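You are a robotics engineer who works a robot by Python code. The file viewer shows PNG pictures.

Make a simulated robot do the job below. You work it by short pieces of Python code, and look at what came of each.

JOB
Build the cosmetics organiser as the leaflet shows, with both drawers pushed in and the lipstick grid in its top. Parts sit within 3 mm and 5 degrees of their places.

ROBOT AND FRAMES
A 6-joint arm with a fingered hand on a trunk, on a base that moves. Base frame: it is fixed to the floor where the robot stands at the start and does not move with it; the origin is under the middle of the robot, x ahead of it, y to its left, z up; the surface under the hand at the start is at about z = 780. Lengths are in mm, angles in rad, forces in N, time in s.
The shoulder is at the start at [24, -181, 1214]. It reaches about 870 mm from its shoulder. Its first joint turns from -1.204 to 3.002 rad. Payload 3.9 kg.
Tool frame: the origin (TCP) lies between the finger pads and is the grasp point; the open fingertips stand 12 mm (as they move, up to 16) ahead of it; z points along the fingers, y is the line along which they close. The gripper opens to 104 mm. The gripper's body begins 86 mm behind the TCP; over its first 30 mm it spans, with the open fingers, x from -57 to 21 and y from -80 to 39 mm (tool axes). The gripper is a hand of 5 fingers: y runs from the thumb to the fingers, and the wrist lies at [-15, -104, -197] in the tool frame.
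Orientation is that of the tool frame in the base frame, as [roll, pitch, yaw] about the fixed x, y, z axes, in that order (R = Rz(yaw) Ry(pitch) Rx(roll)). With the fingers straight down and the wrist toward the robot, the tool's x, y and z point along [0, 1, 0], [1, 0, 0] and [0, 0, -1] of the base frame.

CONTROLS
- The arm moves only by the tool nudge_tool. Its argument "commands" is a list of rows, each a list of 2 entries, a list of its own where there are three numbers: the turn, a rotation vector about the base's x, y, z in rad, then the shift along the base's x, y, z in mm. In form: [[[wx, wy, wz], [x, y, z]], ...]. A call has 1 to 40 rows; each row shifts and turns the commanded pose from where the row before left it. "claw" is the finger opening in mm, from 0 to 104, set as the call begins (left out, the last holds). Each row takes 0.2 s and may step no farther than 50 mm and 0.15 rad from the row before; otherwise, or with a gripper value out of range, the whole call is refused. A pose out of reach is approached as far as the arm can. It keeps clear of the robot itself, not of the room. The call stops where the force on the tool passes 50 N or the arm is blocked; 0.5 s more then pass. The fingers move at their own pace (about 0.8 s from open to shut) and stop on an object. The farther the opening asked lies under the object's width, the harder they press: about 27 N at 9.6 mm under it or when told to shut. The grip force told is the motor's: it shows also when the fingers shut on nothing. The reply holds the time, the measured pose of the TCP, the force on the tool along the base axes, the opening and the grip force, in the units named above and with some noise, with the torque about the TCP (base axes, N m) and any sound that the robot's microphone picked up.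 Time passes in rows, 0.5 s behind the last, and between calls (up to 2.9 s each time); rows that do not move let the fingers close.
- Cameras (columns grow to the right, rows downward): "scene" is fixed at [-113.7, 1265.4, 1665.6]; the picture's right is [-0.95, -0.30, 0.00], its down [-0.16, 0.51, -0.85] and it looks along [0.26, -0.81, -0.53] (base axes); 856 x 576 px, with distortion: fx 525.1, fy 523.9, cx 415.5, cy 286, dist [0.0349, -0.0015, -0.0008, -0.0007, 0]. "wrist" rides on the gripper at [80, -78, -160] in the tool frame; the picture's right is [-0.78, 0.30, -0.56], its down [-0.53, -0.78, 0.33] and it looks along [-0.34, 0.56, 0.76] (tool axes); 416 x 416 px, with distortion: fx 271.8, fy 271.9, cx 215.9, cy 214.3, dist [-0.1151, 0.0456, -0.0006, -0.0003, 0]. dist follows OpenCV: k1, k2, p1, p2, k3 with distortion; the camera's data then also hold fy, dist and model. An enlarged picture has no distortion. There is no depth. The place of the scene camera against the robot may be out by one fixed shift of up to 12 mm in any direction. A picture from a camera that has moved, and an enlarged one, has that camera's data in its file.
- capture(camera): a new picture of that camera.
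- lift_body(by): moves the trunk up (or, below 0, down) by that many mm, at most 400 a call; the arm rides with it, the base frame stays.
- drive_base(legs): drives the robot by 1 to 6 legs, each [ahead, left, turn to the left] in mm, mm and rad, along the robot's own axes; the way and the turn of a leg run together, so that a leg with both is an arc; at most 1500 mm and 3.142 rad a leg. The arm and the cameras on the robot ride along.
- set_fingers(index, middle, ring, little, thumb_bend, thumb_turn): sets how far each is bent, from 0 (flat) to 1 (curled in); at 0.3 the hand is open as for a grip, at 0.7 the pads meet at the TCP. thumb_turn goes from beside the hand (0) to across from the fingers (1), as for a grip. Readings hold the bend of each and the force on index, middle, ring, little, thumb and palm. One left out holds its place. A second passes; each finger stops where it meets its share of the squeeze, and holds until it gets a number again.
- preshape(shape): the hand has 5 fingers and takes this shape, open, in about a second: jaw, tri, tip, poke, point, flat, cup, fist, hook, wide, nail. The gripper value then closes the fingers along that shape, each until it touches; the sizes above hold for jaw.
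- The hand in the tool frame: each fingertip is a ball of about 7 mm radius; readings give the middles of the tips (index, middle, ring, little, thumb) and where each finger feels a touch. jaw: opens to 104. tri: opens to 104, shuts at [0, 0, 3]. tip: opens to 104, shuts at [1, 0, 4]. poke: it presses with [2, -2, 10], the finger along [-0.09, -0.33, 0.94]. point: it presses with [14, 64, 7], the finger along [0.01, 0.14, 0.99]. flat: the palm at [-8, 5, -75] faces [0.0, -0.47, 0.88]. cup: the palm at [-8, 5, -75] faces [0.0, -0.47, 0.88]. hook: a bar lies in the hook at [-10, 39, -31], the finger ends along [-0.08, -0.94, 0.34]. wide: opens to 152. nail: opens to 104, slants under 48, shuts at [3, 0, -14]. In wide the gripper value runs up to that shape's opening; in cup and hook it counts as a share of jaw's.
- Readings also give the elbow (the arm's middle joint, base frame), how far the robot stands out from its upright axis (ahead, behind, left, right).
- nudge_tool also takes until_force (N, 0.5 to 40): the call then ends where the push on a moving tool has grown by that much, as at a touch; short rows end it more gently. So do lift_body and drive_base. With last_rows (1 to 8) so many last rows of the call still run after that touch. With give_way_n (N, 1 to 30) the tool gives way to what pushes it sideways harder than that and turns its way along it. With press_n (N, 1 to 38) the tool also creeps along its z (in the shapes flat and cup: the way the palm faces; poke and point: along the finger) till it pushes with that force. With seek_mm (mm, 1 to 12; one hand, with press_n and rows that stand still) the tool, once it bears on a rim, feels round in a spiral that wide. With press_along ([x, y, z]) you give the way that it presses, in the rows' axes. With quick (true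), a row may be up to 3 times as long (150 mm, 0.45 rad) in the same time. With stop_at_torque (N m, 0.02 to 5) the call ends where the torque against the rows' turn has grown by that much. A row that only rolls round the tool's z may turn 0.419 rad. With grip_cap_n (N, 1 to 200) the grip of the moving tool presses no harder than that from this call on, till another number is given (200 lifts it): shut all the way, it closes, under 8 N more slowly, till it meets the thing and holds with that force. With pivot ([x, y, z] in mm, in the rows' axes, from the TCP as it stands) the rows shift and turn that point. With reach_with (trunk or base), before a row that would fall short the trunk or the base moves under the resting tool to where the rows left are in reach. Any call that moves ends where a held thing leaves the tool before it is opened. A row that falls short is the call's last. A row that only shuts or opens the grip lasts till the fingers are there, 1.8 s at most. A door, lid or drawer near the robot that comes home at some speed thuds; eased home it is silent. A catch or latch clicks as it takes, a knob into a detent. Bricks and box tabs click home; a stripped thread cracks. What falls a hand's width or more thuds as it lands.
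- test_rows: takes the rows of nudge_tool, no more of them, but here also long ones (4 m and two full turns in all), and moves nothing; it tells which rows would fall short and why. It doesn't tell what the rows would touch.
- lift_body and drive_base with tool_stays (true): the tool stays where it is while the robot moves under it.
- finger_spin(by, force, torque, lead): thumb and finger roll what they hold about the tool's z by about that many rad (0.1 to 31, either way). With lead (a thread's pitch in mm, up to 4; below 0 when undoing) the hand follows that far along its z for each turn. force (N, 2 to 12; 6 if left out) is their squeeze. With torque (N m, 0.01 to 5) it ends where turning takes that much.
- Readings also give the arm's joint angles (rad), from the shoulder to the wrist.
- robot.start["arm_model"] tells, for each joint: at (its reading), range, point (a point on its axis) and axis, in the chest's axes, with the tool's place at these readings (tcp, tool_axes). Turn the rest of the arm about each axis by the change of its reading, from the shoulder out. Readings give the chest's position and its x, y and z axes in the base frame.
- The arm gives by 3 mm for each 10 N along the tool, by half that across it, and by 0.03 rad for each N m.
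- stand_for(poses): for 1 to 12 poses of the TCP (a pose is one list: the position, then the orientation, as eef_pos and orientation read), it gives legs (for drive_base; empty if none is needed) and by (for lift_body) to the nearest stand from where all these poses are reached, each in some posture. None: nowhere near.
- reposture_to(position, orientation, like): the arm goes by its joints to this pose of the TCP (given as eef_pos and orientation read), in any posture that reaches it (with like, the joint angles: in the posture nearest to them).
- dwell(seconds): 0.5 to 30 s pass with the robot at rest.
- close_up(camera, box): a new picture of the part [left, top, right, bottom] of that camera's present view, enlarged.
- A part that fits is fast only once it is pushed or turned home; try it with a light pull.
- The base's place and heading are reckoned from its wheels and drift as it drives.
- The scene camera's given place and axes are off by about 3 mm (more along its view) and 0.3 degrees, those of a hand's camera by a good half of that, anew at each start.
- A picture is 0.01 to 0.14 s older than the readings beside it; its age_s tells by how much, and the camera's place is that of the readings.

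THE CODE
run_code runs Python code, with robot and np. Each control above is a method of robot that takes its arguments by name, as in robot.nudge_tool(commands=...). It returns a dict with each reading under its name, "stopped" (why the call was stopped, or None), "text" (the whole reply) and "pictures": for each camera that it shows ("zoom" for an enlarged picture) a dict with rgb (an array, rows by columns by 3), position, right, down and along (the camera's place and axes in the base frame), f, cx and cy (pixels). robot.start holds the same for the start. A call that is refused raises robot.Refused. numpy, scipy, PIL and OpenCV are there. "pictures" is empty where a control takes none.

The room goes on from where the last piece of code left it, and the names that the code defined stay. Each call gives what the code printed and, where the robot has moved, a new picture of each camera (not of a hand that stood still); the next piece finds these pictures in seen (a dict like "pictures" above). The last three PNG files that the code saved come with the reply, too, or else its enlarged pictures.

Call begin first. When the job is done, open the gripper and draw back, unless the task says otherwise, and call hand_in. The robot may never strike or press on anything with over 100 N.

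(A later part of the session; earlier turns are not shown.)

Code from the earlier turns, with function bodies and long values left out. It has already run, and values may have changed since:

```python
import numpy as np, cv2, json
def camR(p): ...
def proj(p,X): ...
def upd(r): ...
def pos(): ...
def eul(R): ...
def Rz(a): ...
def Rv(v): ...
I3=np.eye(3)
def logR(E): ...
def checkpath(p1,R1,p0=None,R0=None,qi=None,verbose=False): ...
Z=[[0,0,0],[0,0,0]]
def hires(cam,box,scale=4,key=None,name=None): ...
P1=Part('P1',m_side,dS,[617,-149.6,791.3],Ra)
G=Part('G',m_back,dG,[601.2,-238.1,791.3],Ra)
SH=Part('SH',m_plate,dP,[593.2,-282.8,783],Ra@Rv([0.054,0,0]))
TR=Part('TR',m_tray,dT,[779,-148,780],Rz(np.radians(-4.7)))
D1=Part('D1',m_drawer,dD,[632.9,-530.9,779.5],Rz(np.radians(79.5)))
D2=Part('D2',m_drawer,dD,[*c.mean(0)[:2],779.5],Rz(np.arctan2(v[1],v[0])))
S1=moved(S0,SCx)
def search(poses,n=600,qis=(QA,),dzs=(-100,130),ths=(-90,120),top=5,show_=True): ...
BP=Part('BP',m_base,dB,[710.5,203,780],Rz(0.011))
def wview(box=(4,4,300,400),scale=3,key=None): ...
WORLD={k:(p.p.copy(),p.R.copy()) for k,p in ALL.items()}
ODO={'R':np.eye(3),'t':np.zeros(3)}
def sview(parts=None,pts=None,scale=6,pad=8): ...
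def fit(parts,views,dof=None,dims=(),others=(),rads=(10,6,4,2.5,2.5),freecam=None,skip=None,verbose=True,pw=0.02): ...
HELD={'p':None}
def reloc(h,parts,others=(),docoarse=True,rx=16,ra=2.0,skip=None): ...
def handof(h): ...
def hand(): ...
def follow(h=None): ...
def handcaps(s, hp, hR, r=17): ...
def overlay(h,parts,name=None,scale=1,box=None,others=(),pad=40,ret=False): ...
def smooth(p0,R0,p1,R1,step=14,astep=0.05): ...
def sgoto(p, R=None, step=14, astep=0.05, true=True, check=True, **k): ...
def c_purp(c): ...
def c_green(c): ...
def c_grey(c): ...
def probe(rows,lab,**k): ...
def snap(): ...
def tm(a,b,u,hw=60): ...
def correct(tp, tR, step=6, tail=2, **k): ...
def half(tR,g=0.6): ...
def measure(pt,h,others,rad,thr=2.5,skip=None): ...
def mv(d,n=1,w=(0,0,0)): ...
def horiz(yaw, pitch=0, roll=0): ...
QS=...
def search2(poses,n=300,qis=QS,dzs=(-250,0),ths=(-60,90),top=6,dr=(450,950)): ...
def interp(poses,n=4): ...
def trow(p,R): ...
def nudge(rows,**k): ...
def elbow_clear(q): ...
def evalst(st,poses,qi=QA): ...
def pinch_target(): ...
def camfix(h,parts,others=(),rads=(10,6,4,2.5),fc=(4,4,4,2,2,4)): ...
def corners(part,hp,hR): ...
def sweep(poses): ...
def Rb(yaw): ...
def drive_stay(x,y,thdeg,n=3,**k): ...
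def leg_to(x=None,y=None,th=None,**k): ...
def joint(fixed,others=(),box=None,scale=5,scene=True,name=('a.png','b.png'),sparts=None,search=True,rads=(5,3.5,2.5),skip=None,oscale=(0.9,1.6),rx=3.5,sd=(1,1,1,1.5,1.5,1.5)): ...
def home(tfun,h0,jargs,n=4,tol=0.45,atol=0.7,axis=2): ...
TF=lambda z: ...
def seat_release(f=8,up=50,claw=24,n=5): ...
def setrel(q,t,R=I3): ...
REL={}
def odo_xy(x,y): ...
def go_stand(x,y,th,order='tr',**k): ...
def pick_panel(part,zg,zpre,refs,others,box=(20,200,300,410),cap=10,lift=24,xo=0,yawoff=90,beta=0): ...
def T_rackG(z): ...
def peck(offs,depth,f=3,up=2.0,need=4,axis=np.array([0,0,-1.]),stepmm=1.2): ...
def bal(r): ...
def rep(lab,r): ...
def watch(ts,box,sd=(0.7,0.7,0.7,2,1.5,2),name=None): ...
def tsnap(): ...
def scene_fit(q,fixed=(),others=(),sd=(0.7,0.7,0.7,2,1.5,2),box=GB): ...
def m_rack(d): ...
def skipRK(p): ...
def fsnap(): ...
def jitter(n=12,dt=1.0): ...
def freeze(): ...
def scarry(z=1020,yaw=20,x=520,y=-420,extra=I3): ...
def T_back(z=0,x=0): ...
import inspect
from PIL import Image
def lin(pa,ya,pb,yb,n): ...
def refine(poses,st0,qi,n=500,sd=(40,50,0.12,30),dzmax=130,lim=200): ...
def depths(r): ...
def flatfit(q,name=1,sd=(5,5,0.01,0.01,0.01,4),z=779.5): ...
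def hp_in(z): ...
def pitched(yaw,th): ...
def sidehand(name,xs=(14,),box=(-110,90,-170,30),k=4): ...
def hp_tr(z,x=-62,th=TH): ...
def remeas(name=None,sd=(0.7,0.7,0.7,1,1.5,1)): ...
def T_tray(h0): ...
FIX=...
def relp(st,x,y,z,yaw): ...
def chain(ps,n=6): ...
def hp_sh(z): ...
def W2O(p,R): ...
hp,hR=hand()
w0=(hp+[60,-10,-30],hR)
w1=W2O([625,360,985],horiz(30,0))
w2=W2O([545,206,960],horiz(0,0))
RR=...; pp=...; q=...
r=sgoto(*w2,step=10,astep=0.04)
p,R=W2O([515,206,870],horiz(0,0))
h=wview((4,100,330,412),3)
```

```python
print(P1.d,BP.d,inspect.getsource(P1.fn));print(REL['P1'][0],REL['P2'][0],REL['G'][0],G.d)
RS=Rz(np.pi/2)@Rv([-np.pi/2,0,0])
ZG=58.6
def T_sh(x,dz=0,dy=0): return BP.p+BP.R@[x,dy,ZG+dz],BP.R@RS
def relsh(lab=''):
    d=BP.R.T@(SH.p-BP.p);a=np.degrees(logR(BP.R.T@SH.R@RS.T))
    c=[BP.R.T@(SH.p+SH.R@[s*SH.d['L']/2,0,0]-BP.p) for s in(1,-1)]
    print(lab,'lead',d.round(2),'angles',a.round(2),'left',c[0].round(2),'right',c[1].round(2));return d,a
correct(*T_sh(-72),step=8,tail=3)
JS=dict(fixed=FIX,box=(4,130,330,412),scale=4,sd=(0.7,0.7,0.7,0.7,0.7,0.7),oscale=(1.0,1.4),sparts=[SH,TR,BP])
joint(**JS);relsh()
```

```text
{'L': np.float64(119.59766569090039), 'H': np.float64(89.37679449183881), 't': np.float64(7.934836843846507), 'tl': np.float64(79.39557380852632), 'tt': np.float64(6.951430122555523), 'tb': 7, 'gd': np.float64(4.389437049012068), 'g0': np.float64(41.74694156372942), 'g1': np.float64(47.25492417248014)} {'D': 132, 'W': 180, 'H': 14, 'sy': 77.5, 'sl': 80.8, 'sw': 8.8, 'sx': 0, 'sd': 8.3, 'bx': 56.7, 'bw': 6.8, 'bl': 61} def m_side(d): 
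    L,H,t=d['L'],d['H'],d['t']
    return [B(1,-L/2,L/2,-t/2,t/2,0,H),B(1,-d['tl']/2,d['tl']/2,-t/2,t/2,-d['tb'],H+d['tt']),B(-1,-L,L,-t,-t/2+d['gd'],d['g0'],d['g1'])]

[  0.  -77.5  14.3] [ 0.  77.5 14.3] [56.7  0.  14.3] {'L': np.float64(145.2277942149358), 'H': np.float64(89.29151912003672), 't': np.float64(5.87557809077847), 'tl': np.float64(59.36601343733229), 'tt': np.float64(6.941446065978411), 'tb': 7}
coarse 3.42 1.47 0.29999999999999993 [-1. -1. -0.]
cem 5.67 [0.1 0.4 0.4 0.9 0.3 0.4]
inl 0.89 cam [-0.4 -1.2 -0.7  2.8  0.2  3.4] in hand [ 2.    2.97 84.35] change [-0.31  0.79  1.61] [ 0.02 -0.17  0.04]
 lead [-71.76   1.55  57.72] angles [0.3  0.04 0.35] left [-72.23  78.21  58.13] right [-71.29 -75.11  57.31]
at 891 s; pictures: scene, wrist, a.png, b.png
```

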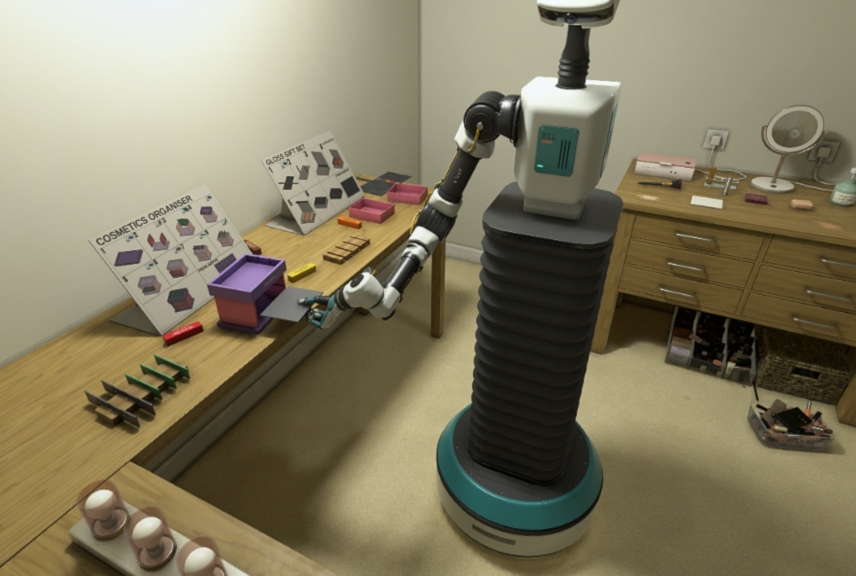

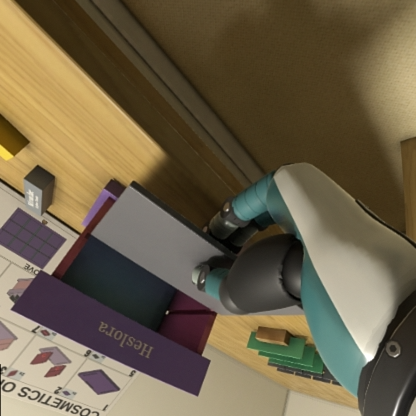

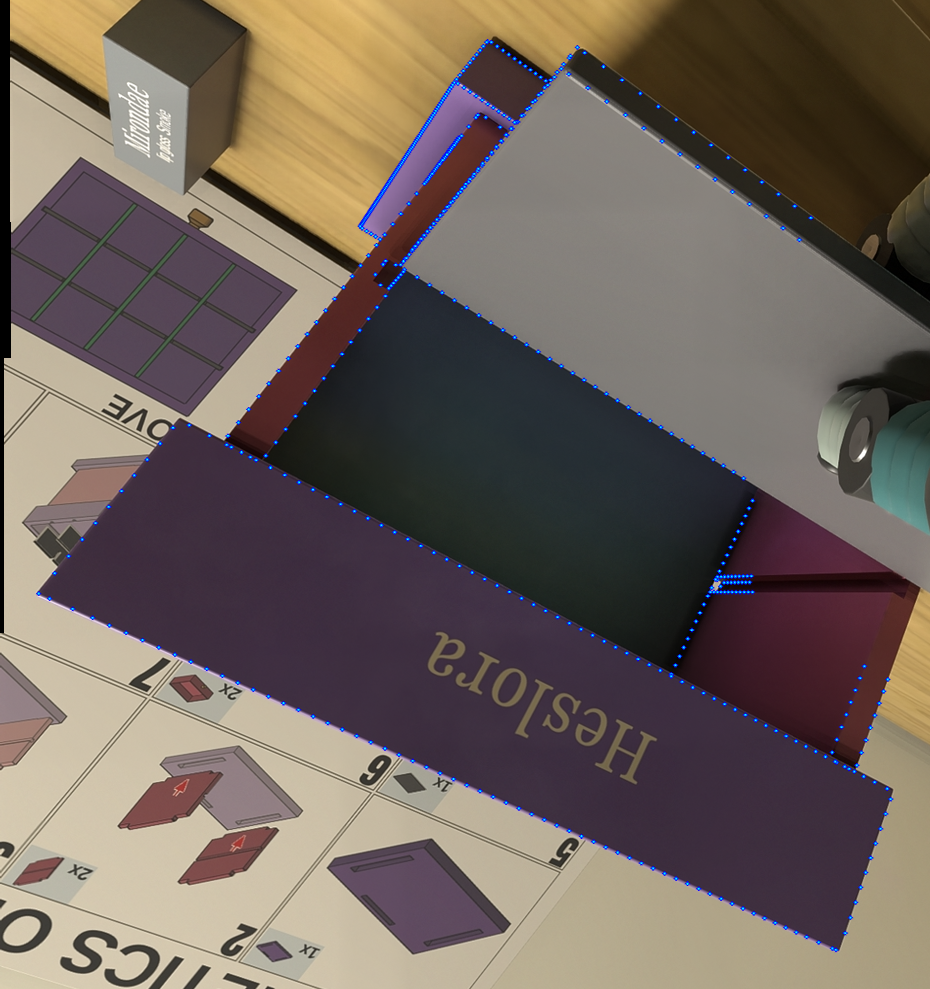

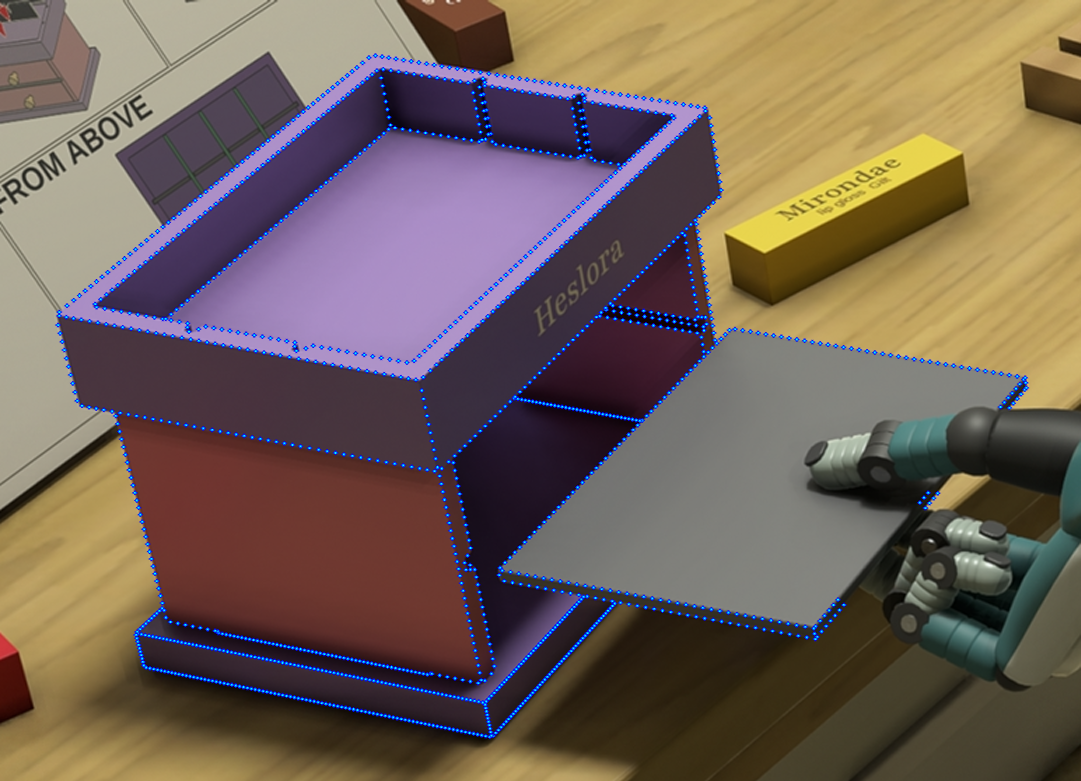

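```python
ZG=58.8
correct(*T_sh(-63),step=4,tail=3)
joint(**JS);relsh()
```

```text
coarse 2.79 1.32 0.29999999999999993 [-3.5  1.8  0. ]
cem 5.77 [-2.   0.1  0.4 -0.3  1.  -0.1]
inl 0.91 cam [-3.4 -0.2  0.4 -2.7 -1.2  3.6] in hand [ 1.95  3.68 83.71] change [-0.05  0.72 -0.64] [-0.44 -0.04 -0.05]
 lead [-62.39  -0.14  57.94] angles [-0.22  0.46 -0.17] left [-62.16  76.52  57.64] right [-62.62 -76.81  58.24]
at 892 s; pictures: scene, wrist, a.png, b.png
```

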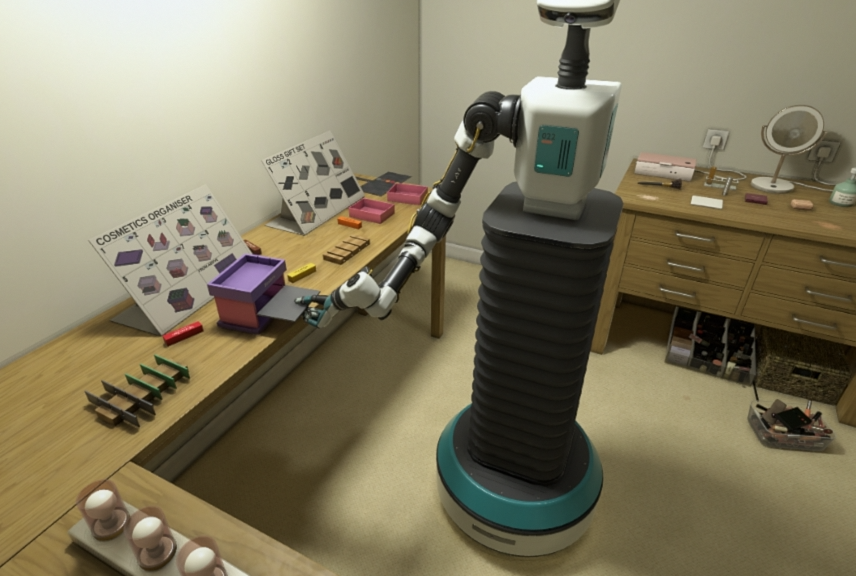

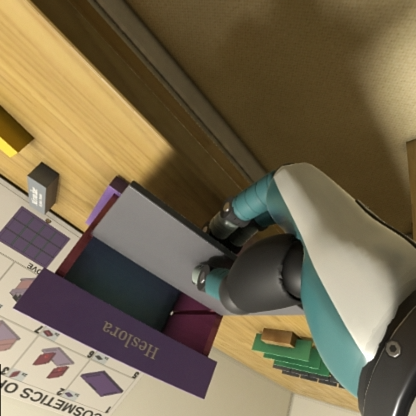

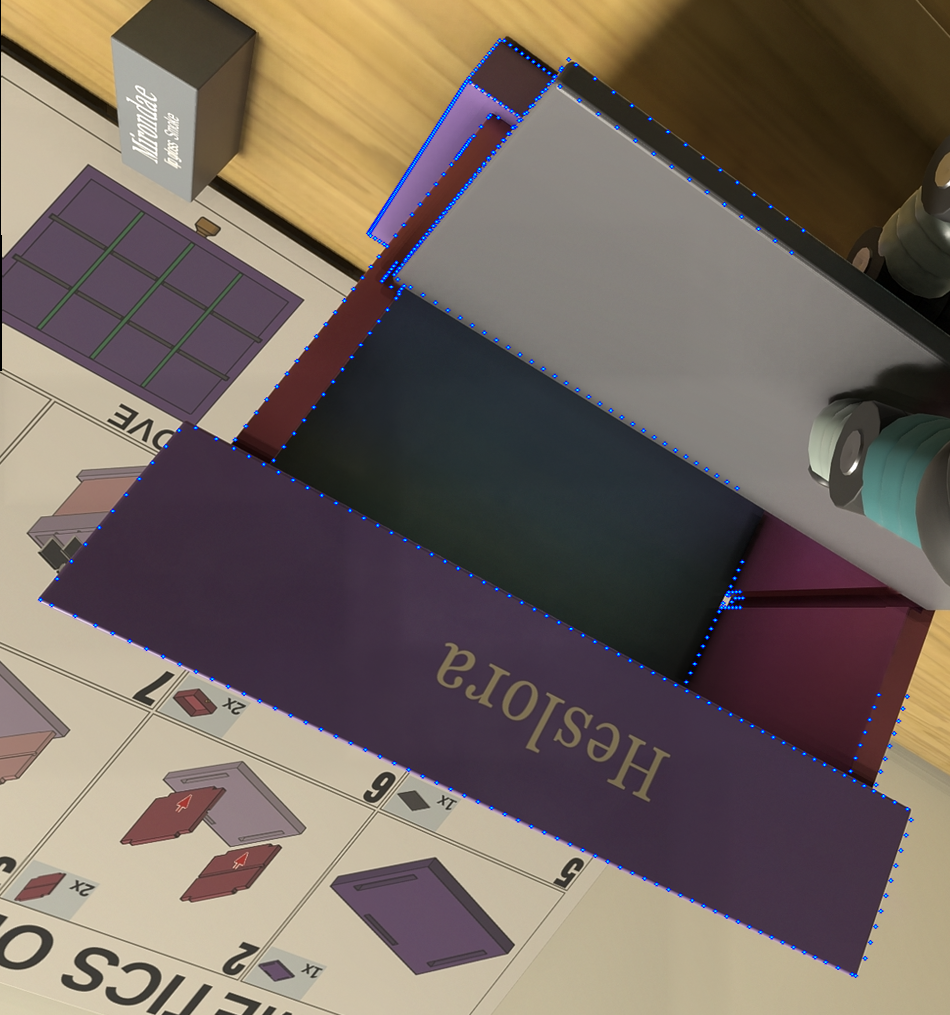

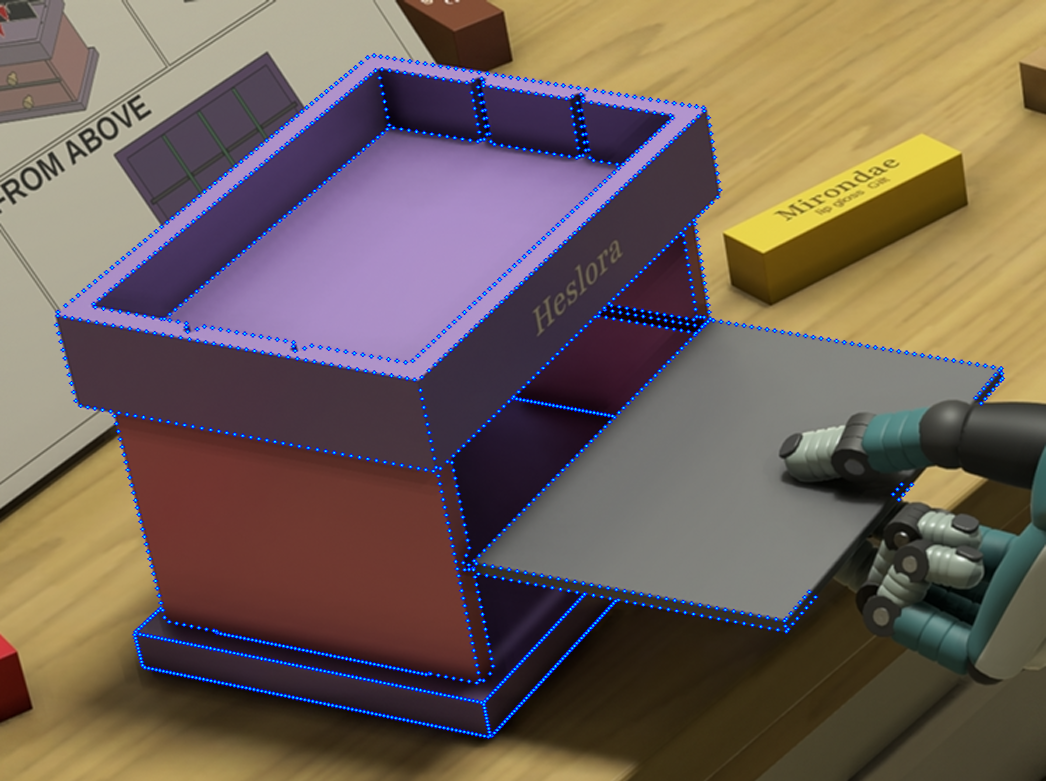

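```python
def bright(im,g=0.6): return np.clip(255*(im/255.)**g,0,255).astype(np.uint8)
def corners_view(name,boxes,scene_pts=None,g=0.6):
    ims=[]
    for b in boxes:
        z=robot.close_up(camera='wrist',box=list(b))['pictures']['zoom']['rgb'];ims.append(cv2.resize(bright(z,g),(520,520),interpolation=cv2.INTER_CUBIC))
    if scene_pts is not None:
        for P in scene_pts:
            gq=dict(S1);gq['position']=ODO['R']@S1['position']+ODO['t'];gq['right'],gq['down'],gq['along']=camR(S1)@ODO['R'].T
            u=proj(gq,np.array([P]))[0];z=robot.close_up(camera='scene',box=[int(u[0]-15),int(u[1]-10),int(u[0]+15),int(u[1]+10)])['pictures']['zoom']['rgb'];w=z.shape[0];x0=(z.shape[1]-w)//2
            ims.append(cv2.resize(bright(z[:,x0:x0+w],g),(520,520),interpolation=cv2.INTER_AREA))
    if len(ims)==4: out=np.vstack([np.hstack(ims[:2]),np.hstack(ims[2:])])
    else: out=np.hstack(ims)
    Image.fromarray(out).save(name)
corners_view('a.png',[(68,220,108,260),(192,292,232,332)],[BP.p+BP.R@[-60,-76,ZG],BP.p+BP.R@[-60,76,ZG]])
```

```text
at 892 s; pictures: a.png
```

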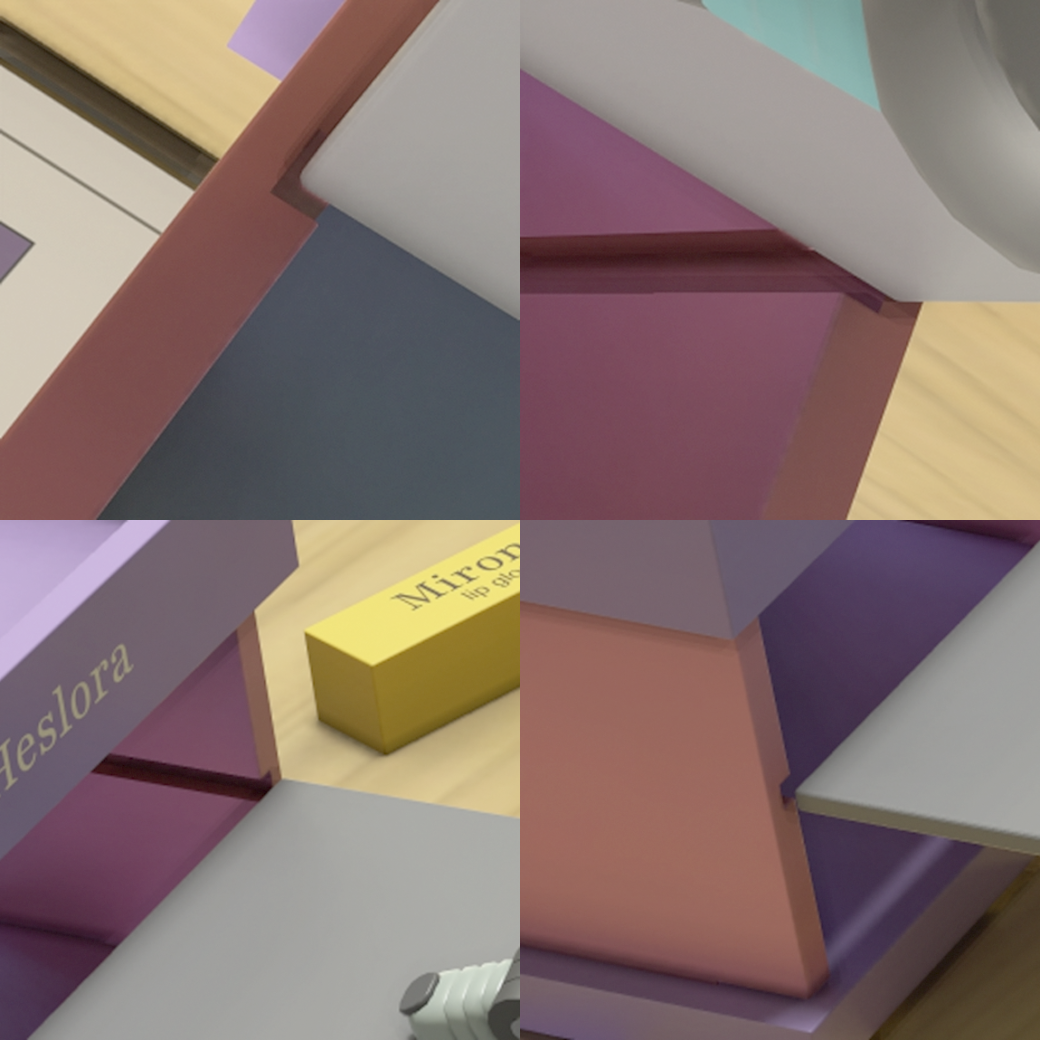

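```python
x0=pos().copy();ax=BP.R[:,0]
r=nudge(mv([0,0,0.4])+mv(ax*14,12),until_force=1.6);print('went',(pos()-x0).round(1),r['stopped'],r['force']);rep('',r)
r=nudge([Z]*3);print(r['mean force'])
joint(**JS);relsh()
```

```text
went [15.1 -1.5  0.6] None [0.3, 0.4, -1.1]
 ff [3.9, 4.6, 0.0, 0.0, 7.5] y [7.3, 7.8, -9.2, -6.3, -7.7] z [4.4, 4.9] 2.5 bal -8.1 gap 2.7 [0.7, 0.69, 1.0, 1.0, 0.7, 1.0]
[-0.14, 0.13, -1.18]
coarse 2.71 1.05 0.0 [2.1 0.4 0. ]
cem 4.95 [ 2.2  0.5 -0.4  0.3  1.2 -0.4]
inl 0.90 cam [ 1.6 -0.1 -0.6  1.   0.1 -0.6] in hand [ 1.85  4.23 84.42] change [-0.09  0.55  0.72] [-0.05 -0.05 -0.03]
 lead [-49.15  -0.71  58.25] angles [-0.27  0.54 -0.13] left [-48.98  75.95  57.89] right [-49.33 -77.38  58.62]
at 896 s; pictures: scene, wrist, a.png, b.png
```

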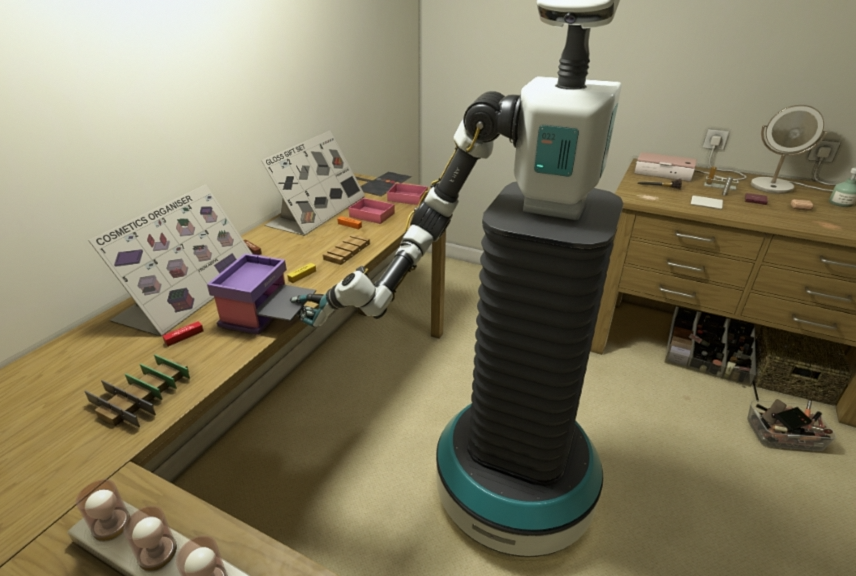

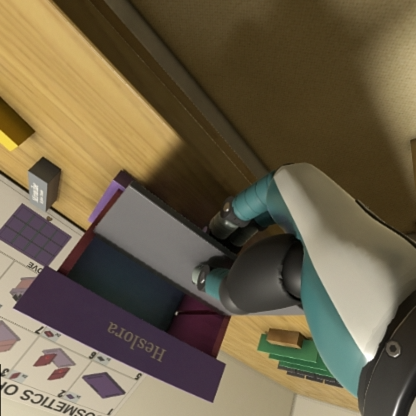

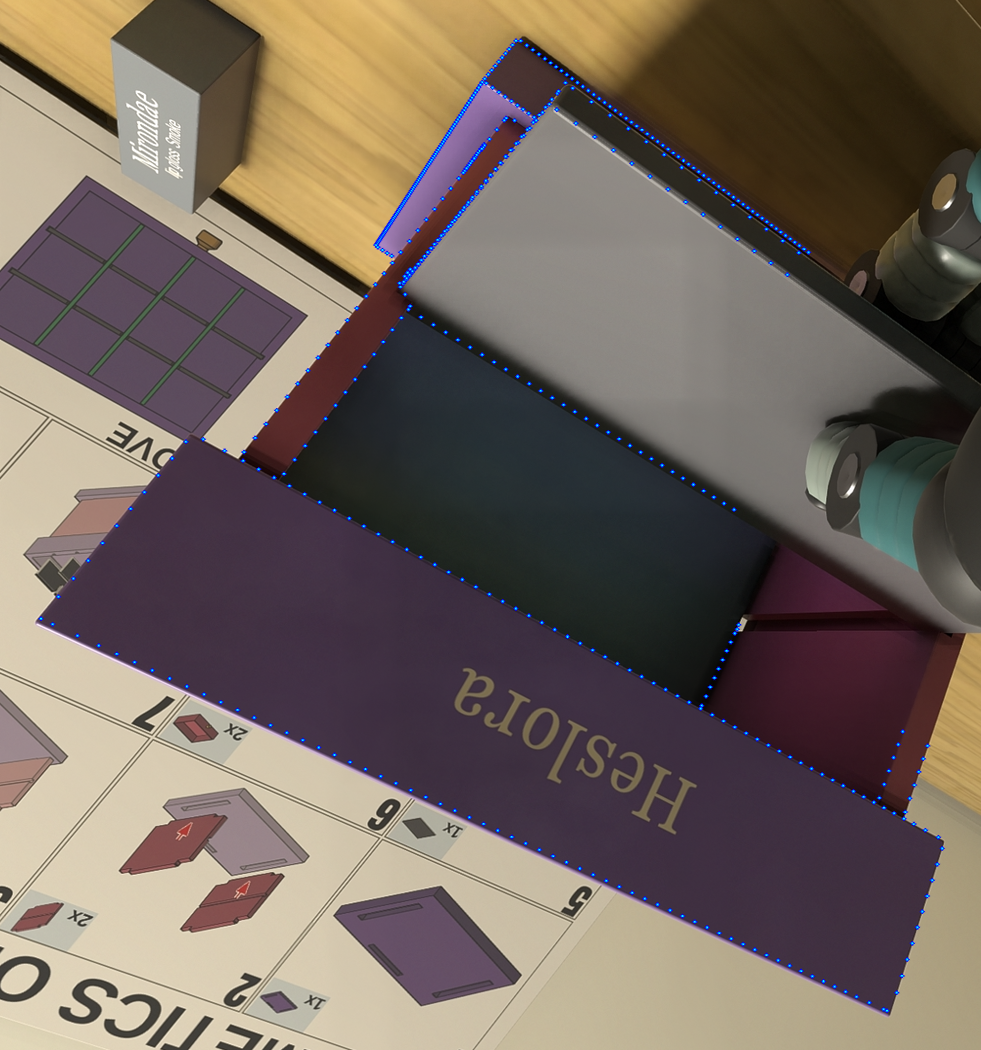

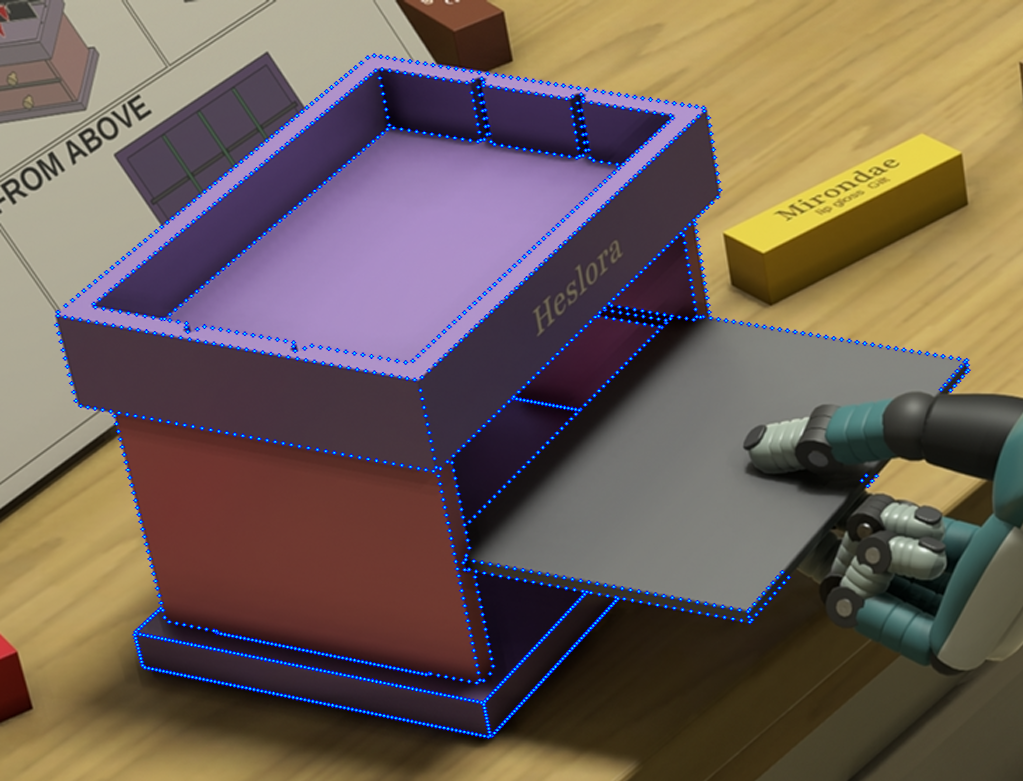

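```python
x0=pos().copy();ax=BP.R[:,0];ayv=BP.R[:,1]
r=nudge(mv(ayv*0.5+ax*2)+mv(ax*60,24),until_force=2.2);print('went',(BP.R.T@(pos()-x0)).round(1),r['stopped'],r['force']);rep('',r)
r=nudge([Z]*3);print(r['mean force'])
if BP.R[:,0]@(pos()-x0)>55:
    follow();r=nudge([Z]*4,claw=14);rep('open',r);HELD['p']=None
    r=nudge(smooth(np.zeros(3),I3,-ax*50,I3,6),until_force=2.5);print(r['stopped'],r['force']);rep('back',r)
s=sview(FIX+[SH],pad=10);overlay(s,FIX+[SH],'b.png',1.3)
```

```text
went [62.4 -0.5  1. ] None [-0.1, 0.9, -1.6]
 ff [3.9, 4.6, 0.0, 0.0, 7.5] y [7.3, 7.8, -9.2, -6.3, -7.7] z [4.4, 4.9] 2.5 bal -8.1 gap 2.7 [0.7, 0.69, 1.0, 1.0, 0.7, 1.0]
[-0.22, 0.03, -0.95]
open ff [0.0, 0.1, 0.0, 0.1, 0.0] y [13.1, 13.9, -7.0, -8.7, -15.2] z [3.8, 4.2] 2.8 bal -4.8 gap 13.5 [0.65, 0.64, 0.96, 0.96, 0.65, 1.0]
None [-0.1, 0.6, 0.4]
back ff [0.1, 0.0, 0.0, 0.1, 0.0] y [13.1, 13.9, -7.8, -8.7, -15.2] z [3.8, 4.2] 2.8 bal -3.1 gap 13.5 [0.65, 0.64, 0.95, 0.96, 0.65, 1.0]
at 907 s; pictures: scene, wrist, b.png
```

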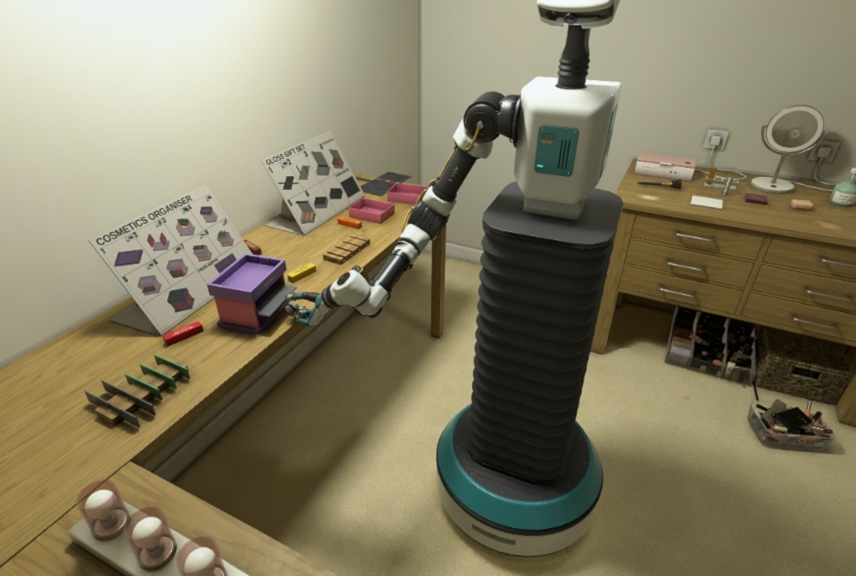

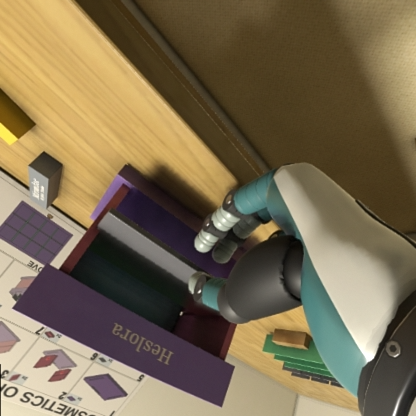

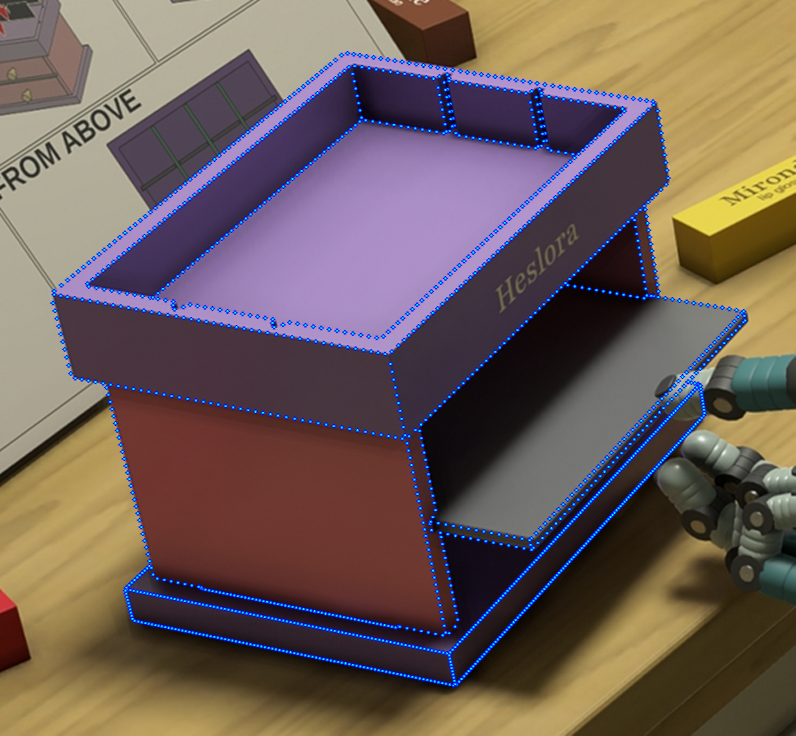

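```python
r=nudge(mv([0,0,8.5],3)+[Z],claw=4);rep('',r)
hp,hR=hand();T=np.array(r['fingertips'])@hR.T+hp;print(((T-BP.p)@BP.R).round(1))
x0=pos().copy()
r=nudge(mv(ax*44,14),until_force=2.5);print('went',(BP.R.T@(pos()-x0)).round(1),r['stopped'],r['force']);rep('',r)
if not r['stopped']:
    r=nudge(mv(ax*14,14),until_force=2.2);print('went',(BP.R.T@(pos()-x0)).round(1),r['stopped'],r['force']);rep('',r)
r=nudge([Z]*2);print(r['mean force'],r.get('touch'))
r=nudge(smooth(np.zeros(3),I3,-ax*45+[0,0,10],I3,8)+[Z]*2)
setrel(SH,[53.7,0,58.2],RS);FIX2=FIX+[SH]
h=wview((4,130,330,412),4);reloc(h,FIX,others=[SH],rx=4,ra=0.6)
s=sview(FIX,pad=8);hp,hR=handof(h);handcaps(s,hp,hR)
vs=fit(FIX2,[h,s],dof={'SH':'xyzabc'},freecam=[(3,3,1.5,2,2,10),(3,0.3)],rads=(8,5,3,2.5));relsh()
overlay(vs[0],FIX2,'a.png',0.9);overlay(vs[1],FIX2,'b.png',1.3)
```

```text
ff [0.1, 0.0, 0.1, 0.1, 0.0] y [9.0, 9.0, -7.3, -8.8, -9.8] z [3.7, 3.7] 3.5 bal -5.4 gap 3.3 [0.69, 0.68, 0.95, 0.96, 0.69, 1.0]
[[-114.6  -10.9   58.3]
 [-115.     6.2   57.4]
 [-175.6   23.2   70.4]
 [-181.8   33.3   71.1]
 [-115.8   -1.6   76.6]]
went [42.6 -1.  -0.5] None [0.6, -0.1, -0.1]
 ff [0.2, 0.0, 0.0, 0.0, 0.1] y [9.0, 9.0, -6.7, -8.8, -9.8] z [3.7, 3.7] 3.5 bal 1.7 gap 3.1 [0.69, 0.68, 0.95, 0.96, 0.69, 1.0]
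went [48.1 -0.7 -1.6] stopped in row 8: the force on the tool changed by as much as was asked; the commanded pose now lies on the row's line, as far along as the tool got [-0.8, 0.4, 1.3]
 ff [1.2, 0.0, 0.1, 0.1, 0.0] y [9.0, 9.0, -6.7, -8.8, -9.8] z [3.7, 3.7] 3.5 bal 3.8 gap 2.8 [0.68, 0.68, 0.95, 0.96, 0.69, 1.0]
[-1.48, 0.47, 0.09] [[7.6, 10.4, 12.1], None, None, None, None]
coarse 3.26 1.97 -0.09999999999999998 [-1.  0.  0.]
fit n 550 med 0.24 inl 0.67
   cam 0 [ 0.46  0.72 -0.71 -1.26  0.15 -1.71]
reloc: moved [-1.4 -0.1  0.2] BP [717.3 152.4 780.8] [ 0.07 -0.01 -3.53]
fit n 1913 med 0.30 inl 0.85
   SH [770.29 149.86 839.91] rpy [-90.04  -0.08  86.63] sd [0.19 0.35 0.08 0.18 0.08 0.31]
   cam 0 [ 0.01  0.01 -0.04  0.02 -0.11 -0.04]
   cam 1 [ 1.04 -1.77 -1.54  0.19 -0.18 -0.15]
 lead [53.05  0.76 59.08] angles [ 0.01 -0.03  0.16] left [52.84 77.43 59.09] right [ 53.26 -75.9   59.06]
at 916 s; pictures: scene, wrist, a.png, b.png
```

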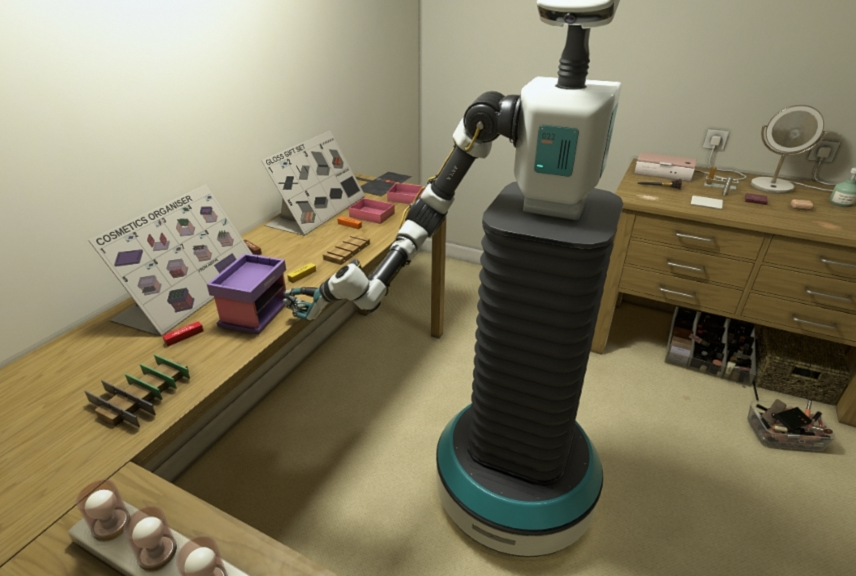

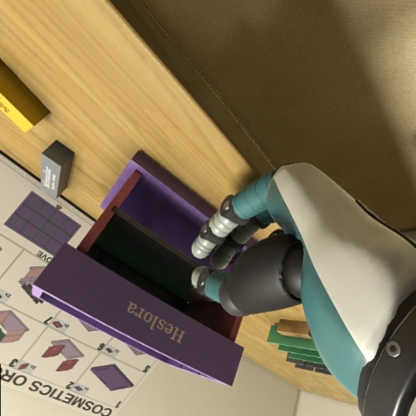

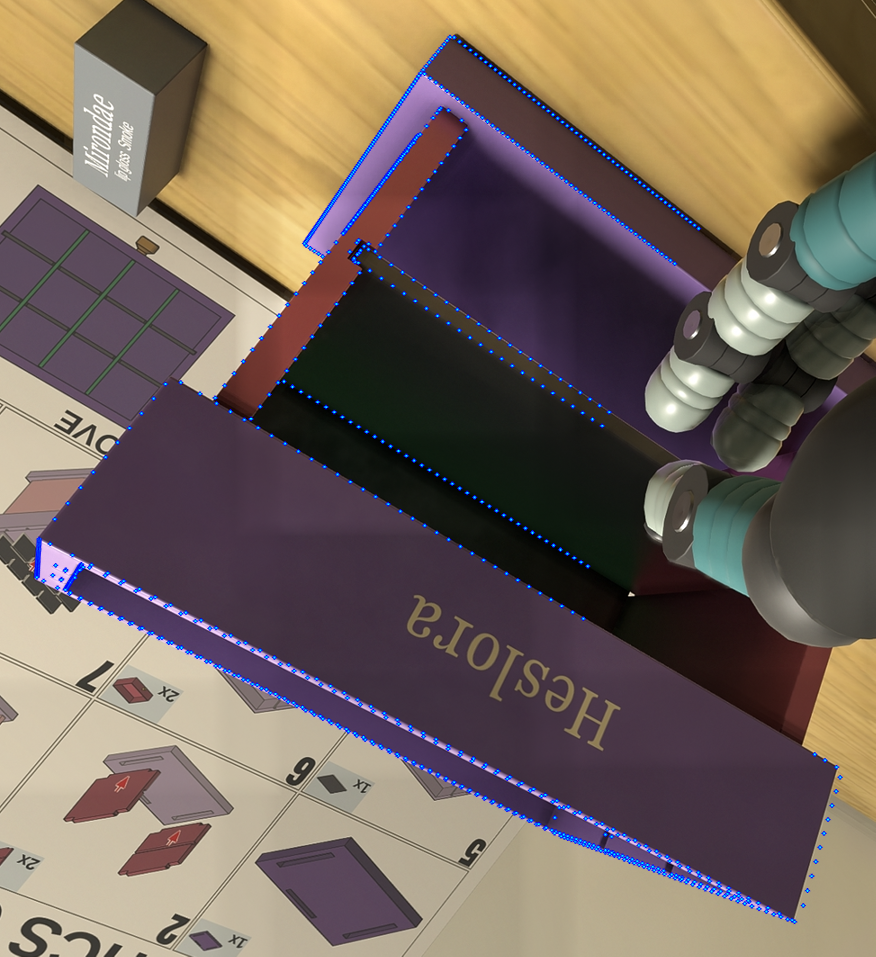

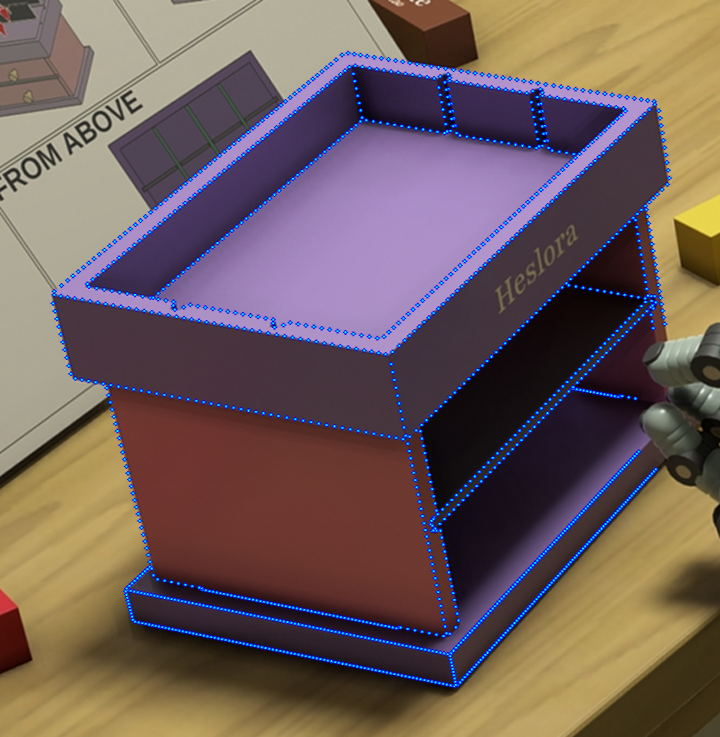

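```python
setrel(SH,[53.2,0.3,58.5],RS)
s=hires('scene',[335,165,445,235],6);Image.fromarray(s['rgb']).save('a.png')
r=robot.capture(camera='scene');im=r['pictures']['scene']['rgb'].copy();im=cv2.resize(im,None,fx=1.5,fy=1.5)
for x in range(-800,601,200):
    for y in range(-1400,601,200):
        u=proj(S1,np.array([[x,y,0.]]))[0]*1.5;cv2.circle(im,(int(u[0]),int(u[1])),3,(255,0,0),-1)
        if y%400==0 and x%400==0: cv2.putText(im,'%d,%d'%(x,y),(int(u[0])+3,int(u[1])),0,0.4,(0,0,255))
Image.fromarray(im).save('b.png')
for D in (D1,D2):
    w=WORLD[D.name];yw=np.degrees(eul(w[1])[2])
    for th in (0,20):
        p=w[0]+w[1]@[-54,22,28];print(D.name,th,p.round())
        o=search([(p,pitched(yw,th)),(p+[0,0,130],pitched(yw,th))],n=250,qis=(np.array([0.2,0.7,0,1.1,1.3,-1.1,-1.1]),),dzs=(-120,0),ths=(-40,70),top=3)
```

```text
D1 0 [ 601. -579.  808.]
  m 0.46 s 61 st 69 -521 28deg dz -83 [ 0.13  0.53  0.    1.78  1.01 -1.41 -0.76] elbow [ 305. -797.  964.]
  m 0.45 s 59 st 87 -325 15deg dz -70 [ 0.22  0.68  0.    1.51  1.26 -1.48 -1.15] elbow [ 281. -682. 1011.]
  m 0.45 s 53 st 132 -225 9deg dz -60 [ 0.23  0.76  0.    1.38  1.37 -1.52 -1.36] elbow [ 289. -619. 1038.]
D1 20 [ 601. -579.  808.]
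  m 0.67 s 80 st 78 -510 19deg dz -36 [ 0.18  0.44  0.    1.49  1.34 -1.24 -1.2 ] elbow [ 276. -787. 1000.]
  m 0.67 s 75 st 72 -489 21deg dz -47 [ 0.14  0.55  0.    1.51  1.44 -1.2  -1.19] elbow [ 277. -795. 1003.]
  m 0.69 s 75 st 124 -417 14deg dz -13 [ 0.12  0.54  0.    1.44  1.5  -1.28 -1.38] elbow [ 279. -745. 1034.]
D2 0 [ 528. -789.  808.]
  m 0.66 s 49 st -35 -592 29deg dz -21 [ 0.16  0.77  0.    1.31  1.38 -1.35 -1.33] elbow [ 234. -919. 1074.]
  m 0.34 s 58 st 92 -488 7deg dz -61 [ 0.17  0.66  0.    1.57  1.3  -1.63 -1.36] elbow [ 227. -863. 1013.]
  m 0.30 s 58 st 89 -477 7deg dz -76 [ 0.21  0.68  0.    1.56  1.32 -1.66 -1.36] elbow [ 227. -858. 1004.]
D2 20 [ 528. -789.  808.]
  m 0.52 s 67 st 7 -623 17deg dz -100 [ 0.28  0.66  0.    1.43  1.61 -1.49 -1.32] elbow [ 225. -964.  982.]
  m 0.46 s 51 st 68 -515 13deg dz -5 [ 0.24  0.69  0.    1.06  1.66 -1.55 -1.74] elbow [ 259. -877. 1079.]
  m 0.55 s 44 st 81 -534 12deg dz -117 [ 0.09  0.88  0.    1.56  1.86 -1.45 -1.39] elbow [ 228. -955. 1002.]
at 916 s; pictures: a.png, b.png
```

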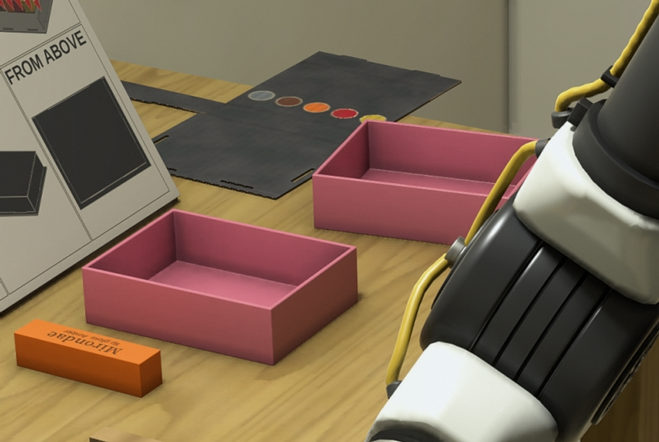

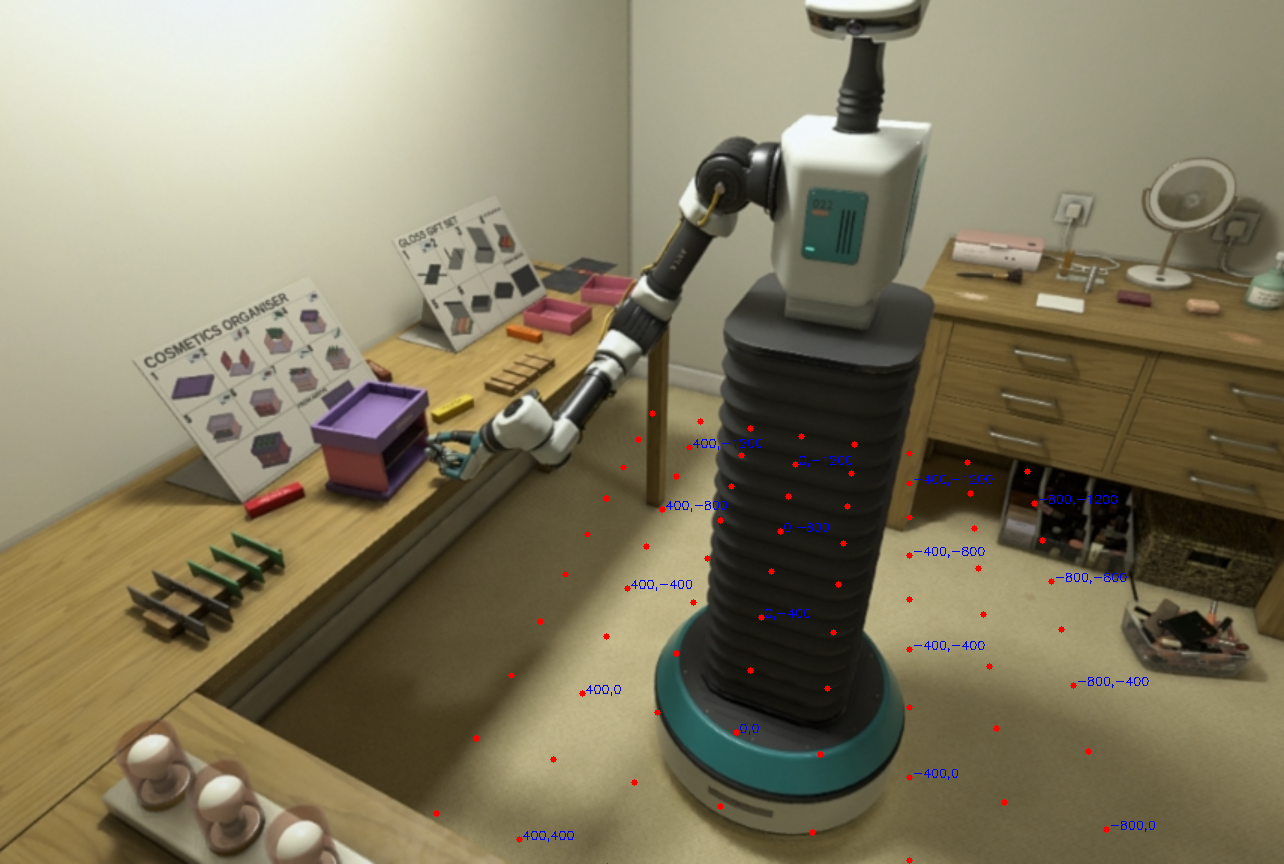

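```python
STD={}
for D,s0 in ((D2,(30,-580,np.radians(15),0)),(D1,(100,-450,np.radians(16),0))):
    w=WORLD[D.name];yw=np.degrees(eul(w[1])[2]);p=w[0]+w[1]@[-56,22,24]
    STD[D.name]=refine([(p,pitched(yw,25)),(p+[0,0,150],pitched(yw,25))],s0,np.array([0.2,0.6,0,1.3,1.5,-1.4,-1.4]),n=150,sd=(40,50,0.12,0),dzmax=1,lim=170)
dins=[(np.array([530,228,930.]),pitched(0,27)),(np.array([530,228,820.]),pitched(0,27)),(np.array([610,228,820.]),pitched(0,27)),(np.array([620,206,870.]),pitched(0,40))]
o=search2(dins,n=200,qis=[QS[0],QS[1],np.array([0.3,0.2,0,1.4,-1.2,-0.8,1.5])],dzs=(0,0),ths=(0,90),top=6,dr=(450,850))
```

```text
st [  53. -637.] 17.3 dz 0 m 0.60 s 64
    [ 0.18  0.56  0.    1.22  1.65 -1.41 -1.62] 64
    [ 0.06  0.87  0.    1.72  1.88 -1.28 -1.23] 69
st [  68. -578.] 22.6 dz 0 m 0.72 s 69
    [ 0.23  0.34  0.    1.3   1.37 -1.14 -1.36] 69
    [ 0.19  0.48  0.    1.79  1.33 -1.23 -0.88] 84
  m 0.61 s 70 st -108 -12 79deg dz 0 [-0.13  0.59  0.    1.65 -0.54 -1.39  1.56] [-0.04  0.59  0.    1.09 -0.91 -1.03  1.95] elbow [ 255.  -81. 1049.]
  m 0.55 s 75 st -93 20 79deg dz 0 [-0.3   0.67  0.    1.78 -0.49 -1.46  1.67] [-0.21  0.63  0.    1.23 -0.84 -1.11  1.99] elbow [ 284.  -88. 1069.]
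  m 0.61 s 63 st -88 188 60deg dz 0 [-0.42  0.64  0.    1.91 -0.56 -1.22  1.57] [-0.27  0.61  0.    1.33 -1.   -0.87  1.99] elbow [ 211.  -63. 1072.]
  m 0.52 s 69 st -41 112 73deg dz 0 [-0.5   0.6   0.    2.   -0.61 -1.45  1.67] [-0.42  0.6   0.    1.48 -0.91 -1.15  2.02] elbow [ 285.  -88. 1072.]
  m 0.62 s 60 st -54 172 53deg dz 0 [-0.23  0.3   0.    1.89 -0.73 -1.12  1.23] [-0.14  0.42  0.    1.35 -1.14 -0.8   1.83] elbow [ 154.  -21. 1011.]
  m 0.55 s 59 st -91 11 63deg dz 0 [ 0.12  0.21  0.    1.54 -0.82 -1.18  1.26] [ 0.2   0.34  0.    1.   -1.21 -0.86  1.84] elbow [ 173.  -34. 1008.]
at 916 s; pictures: none, as the robot has not moved
```

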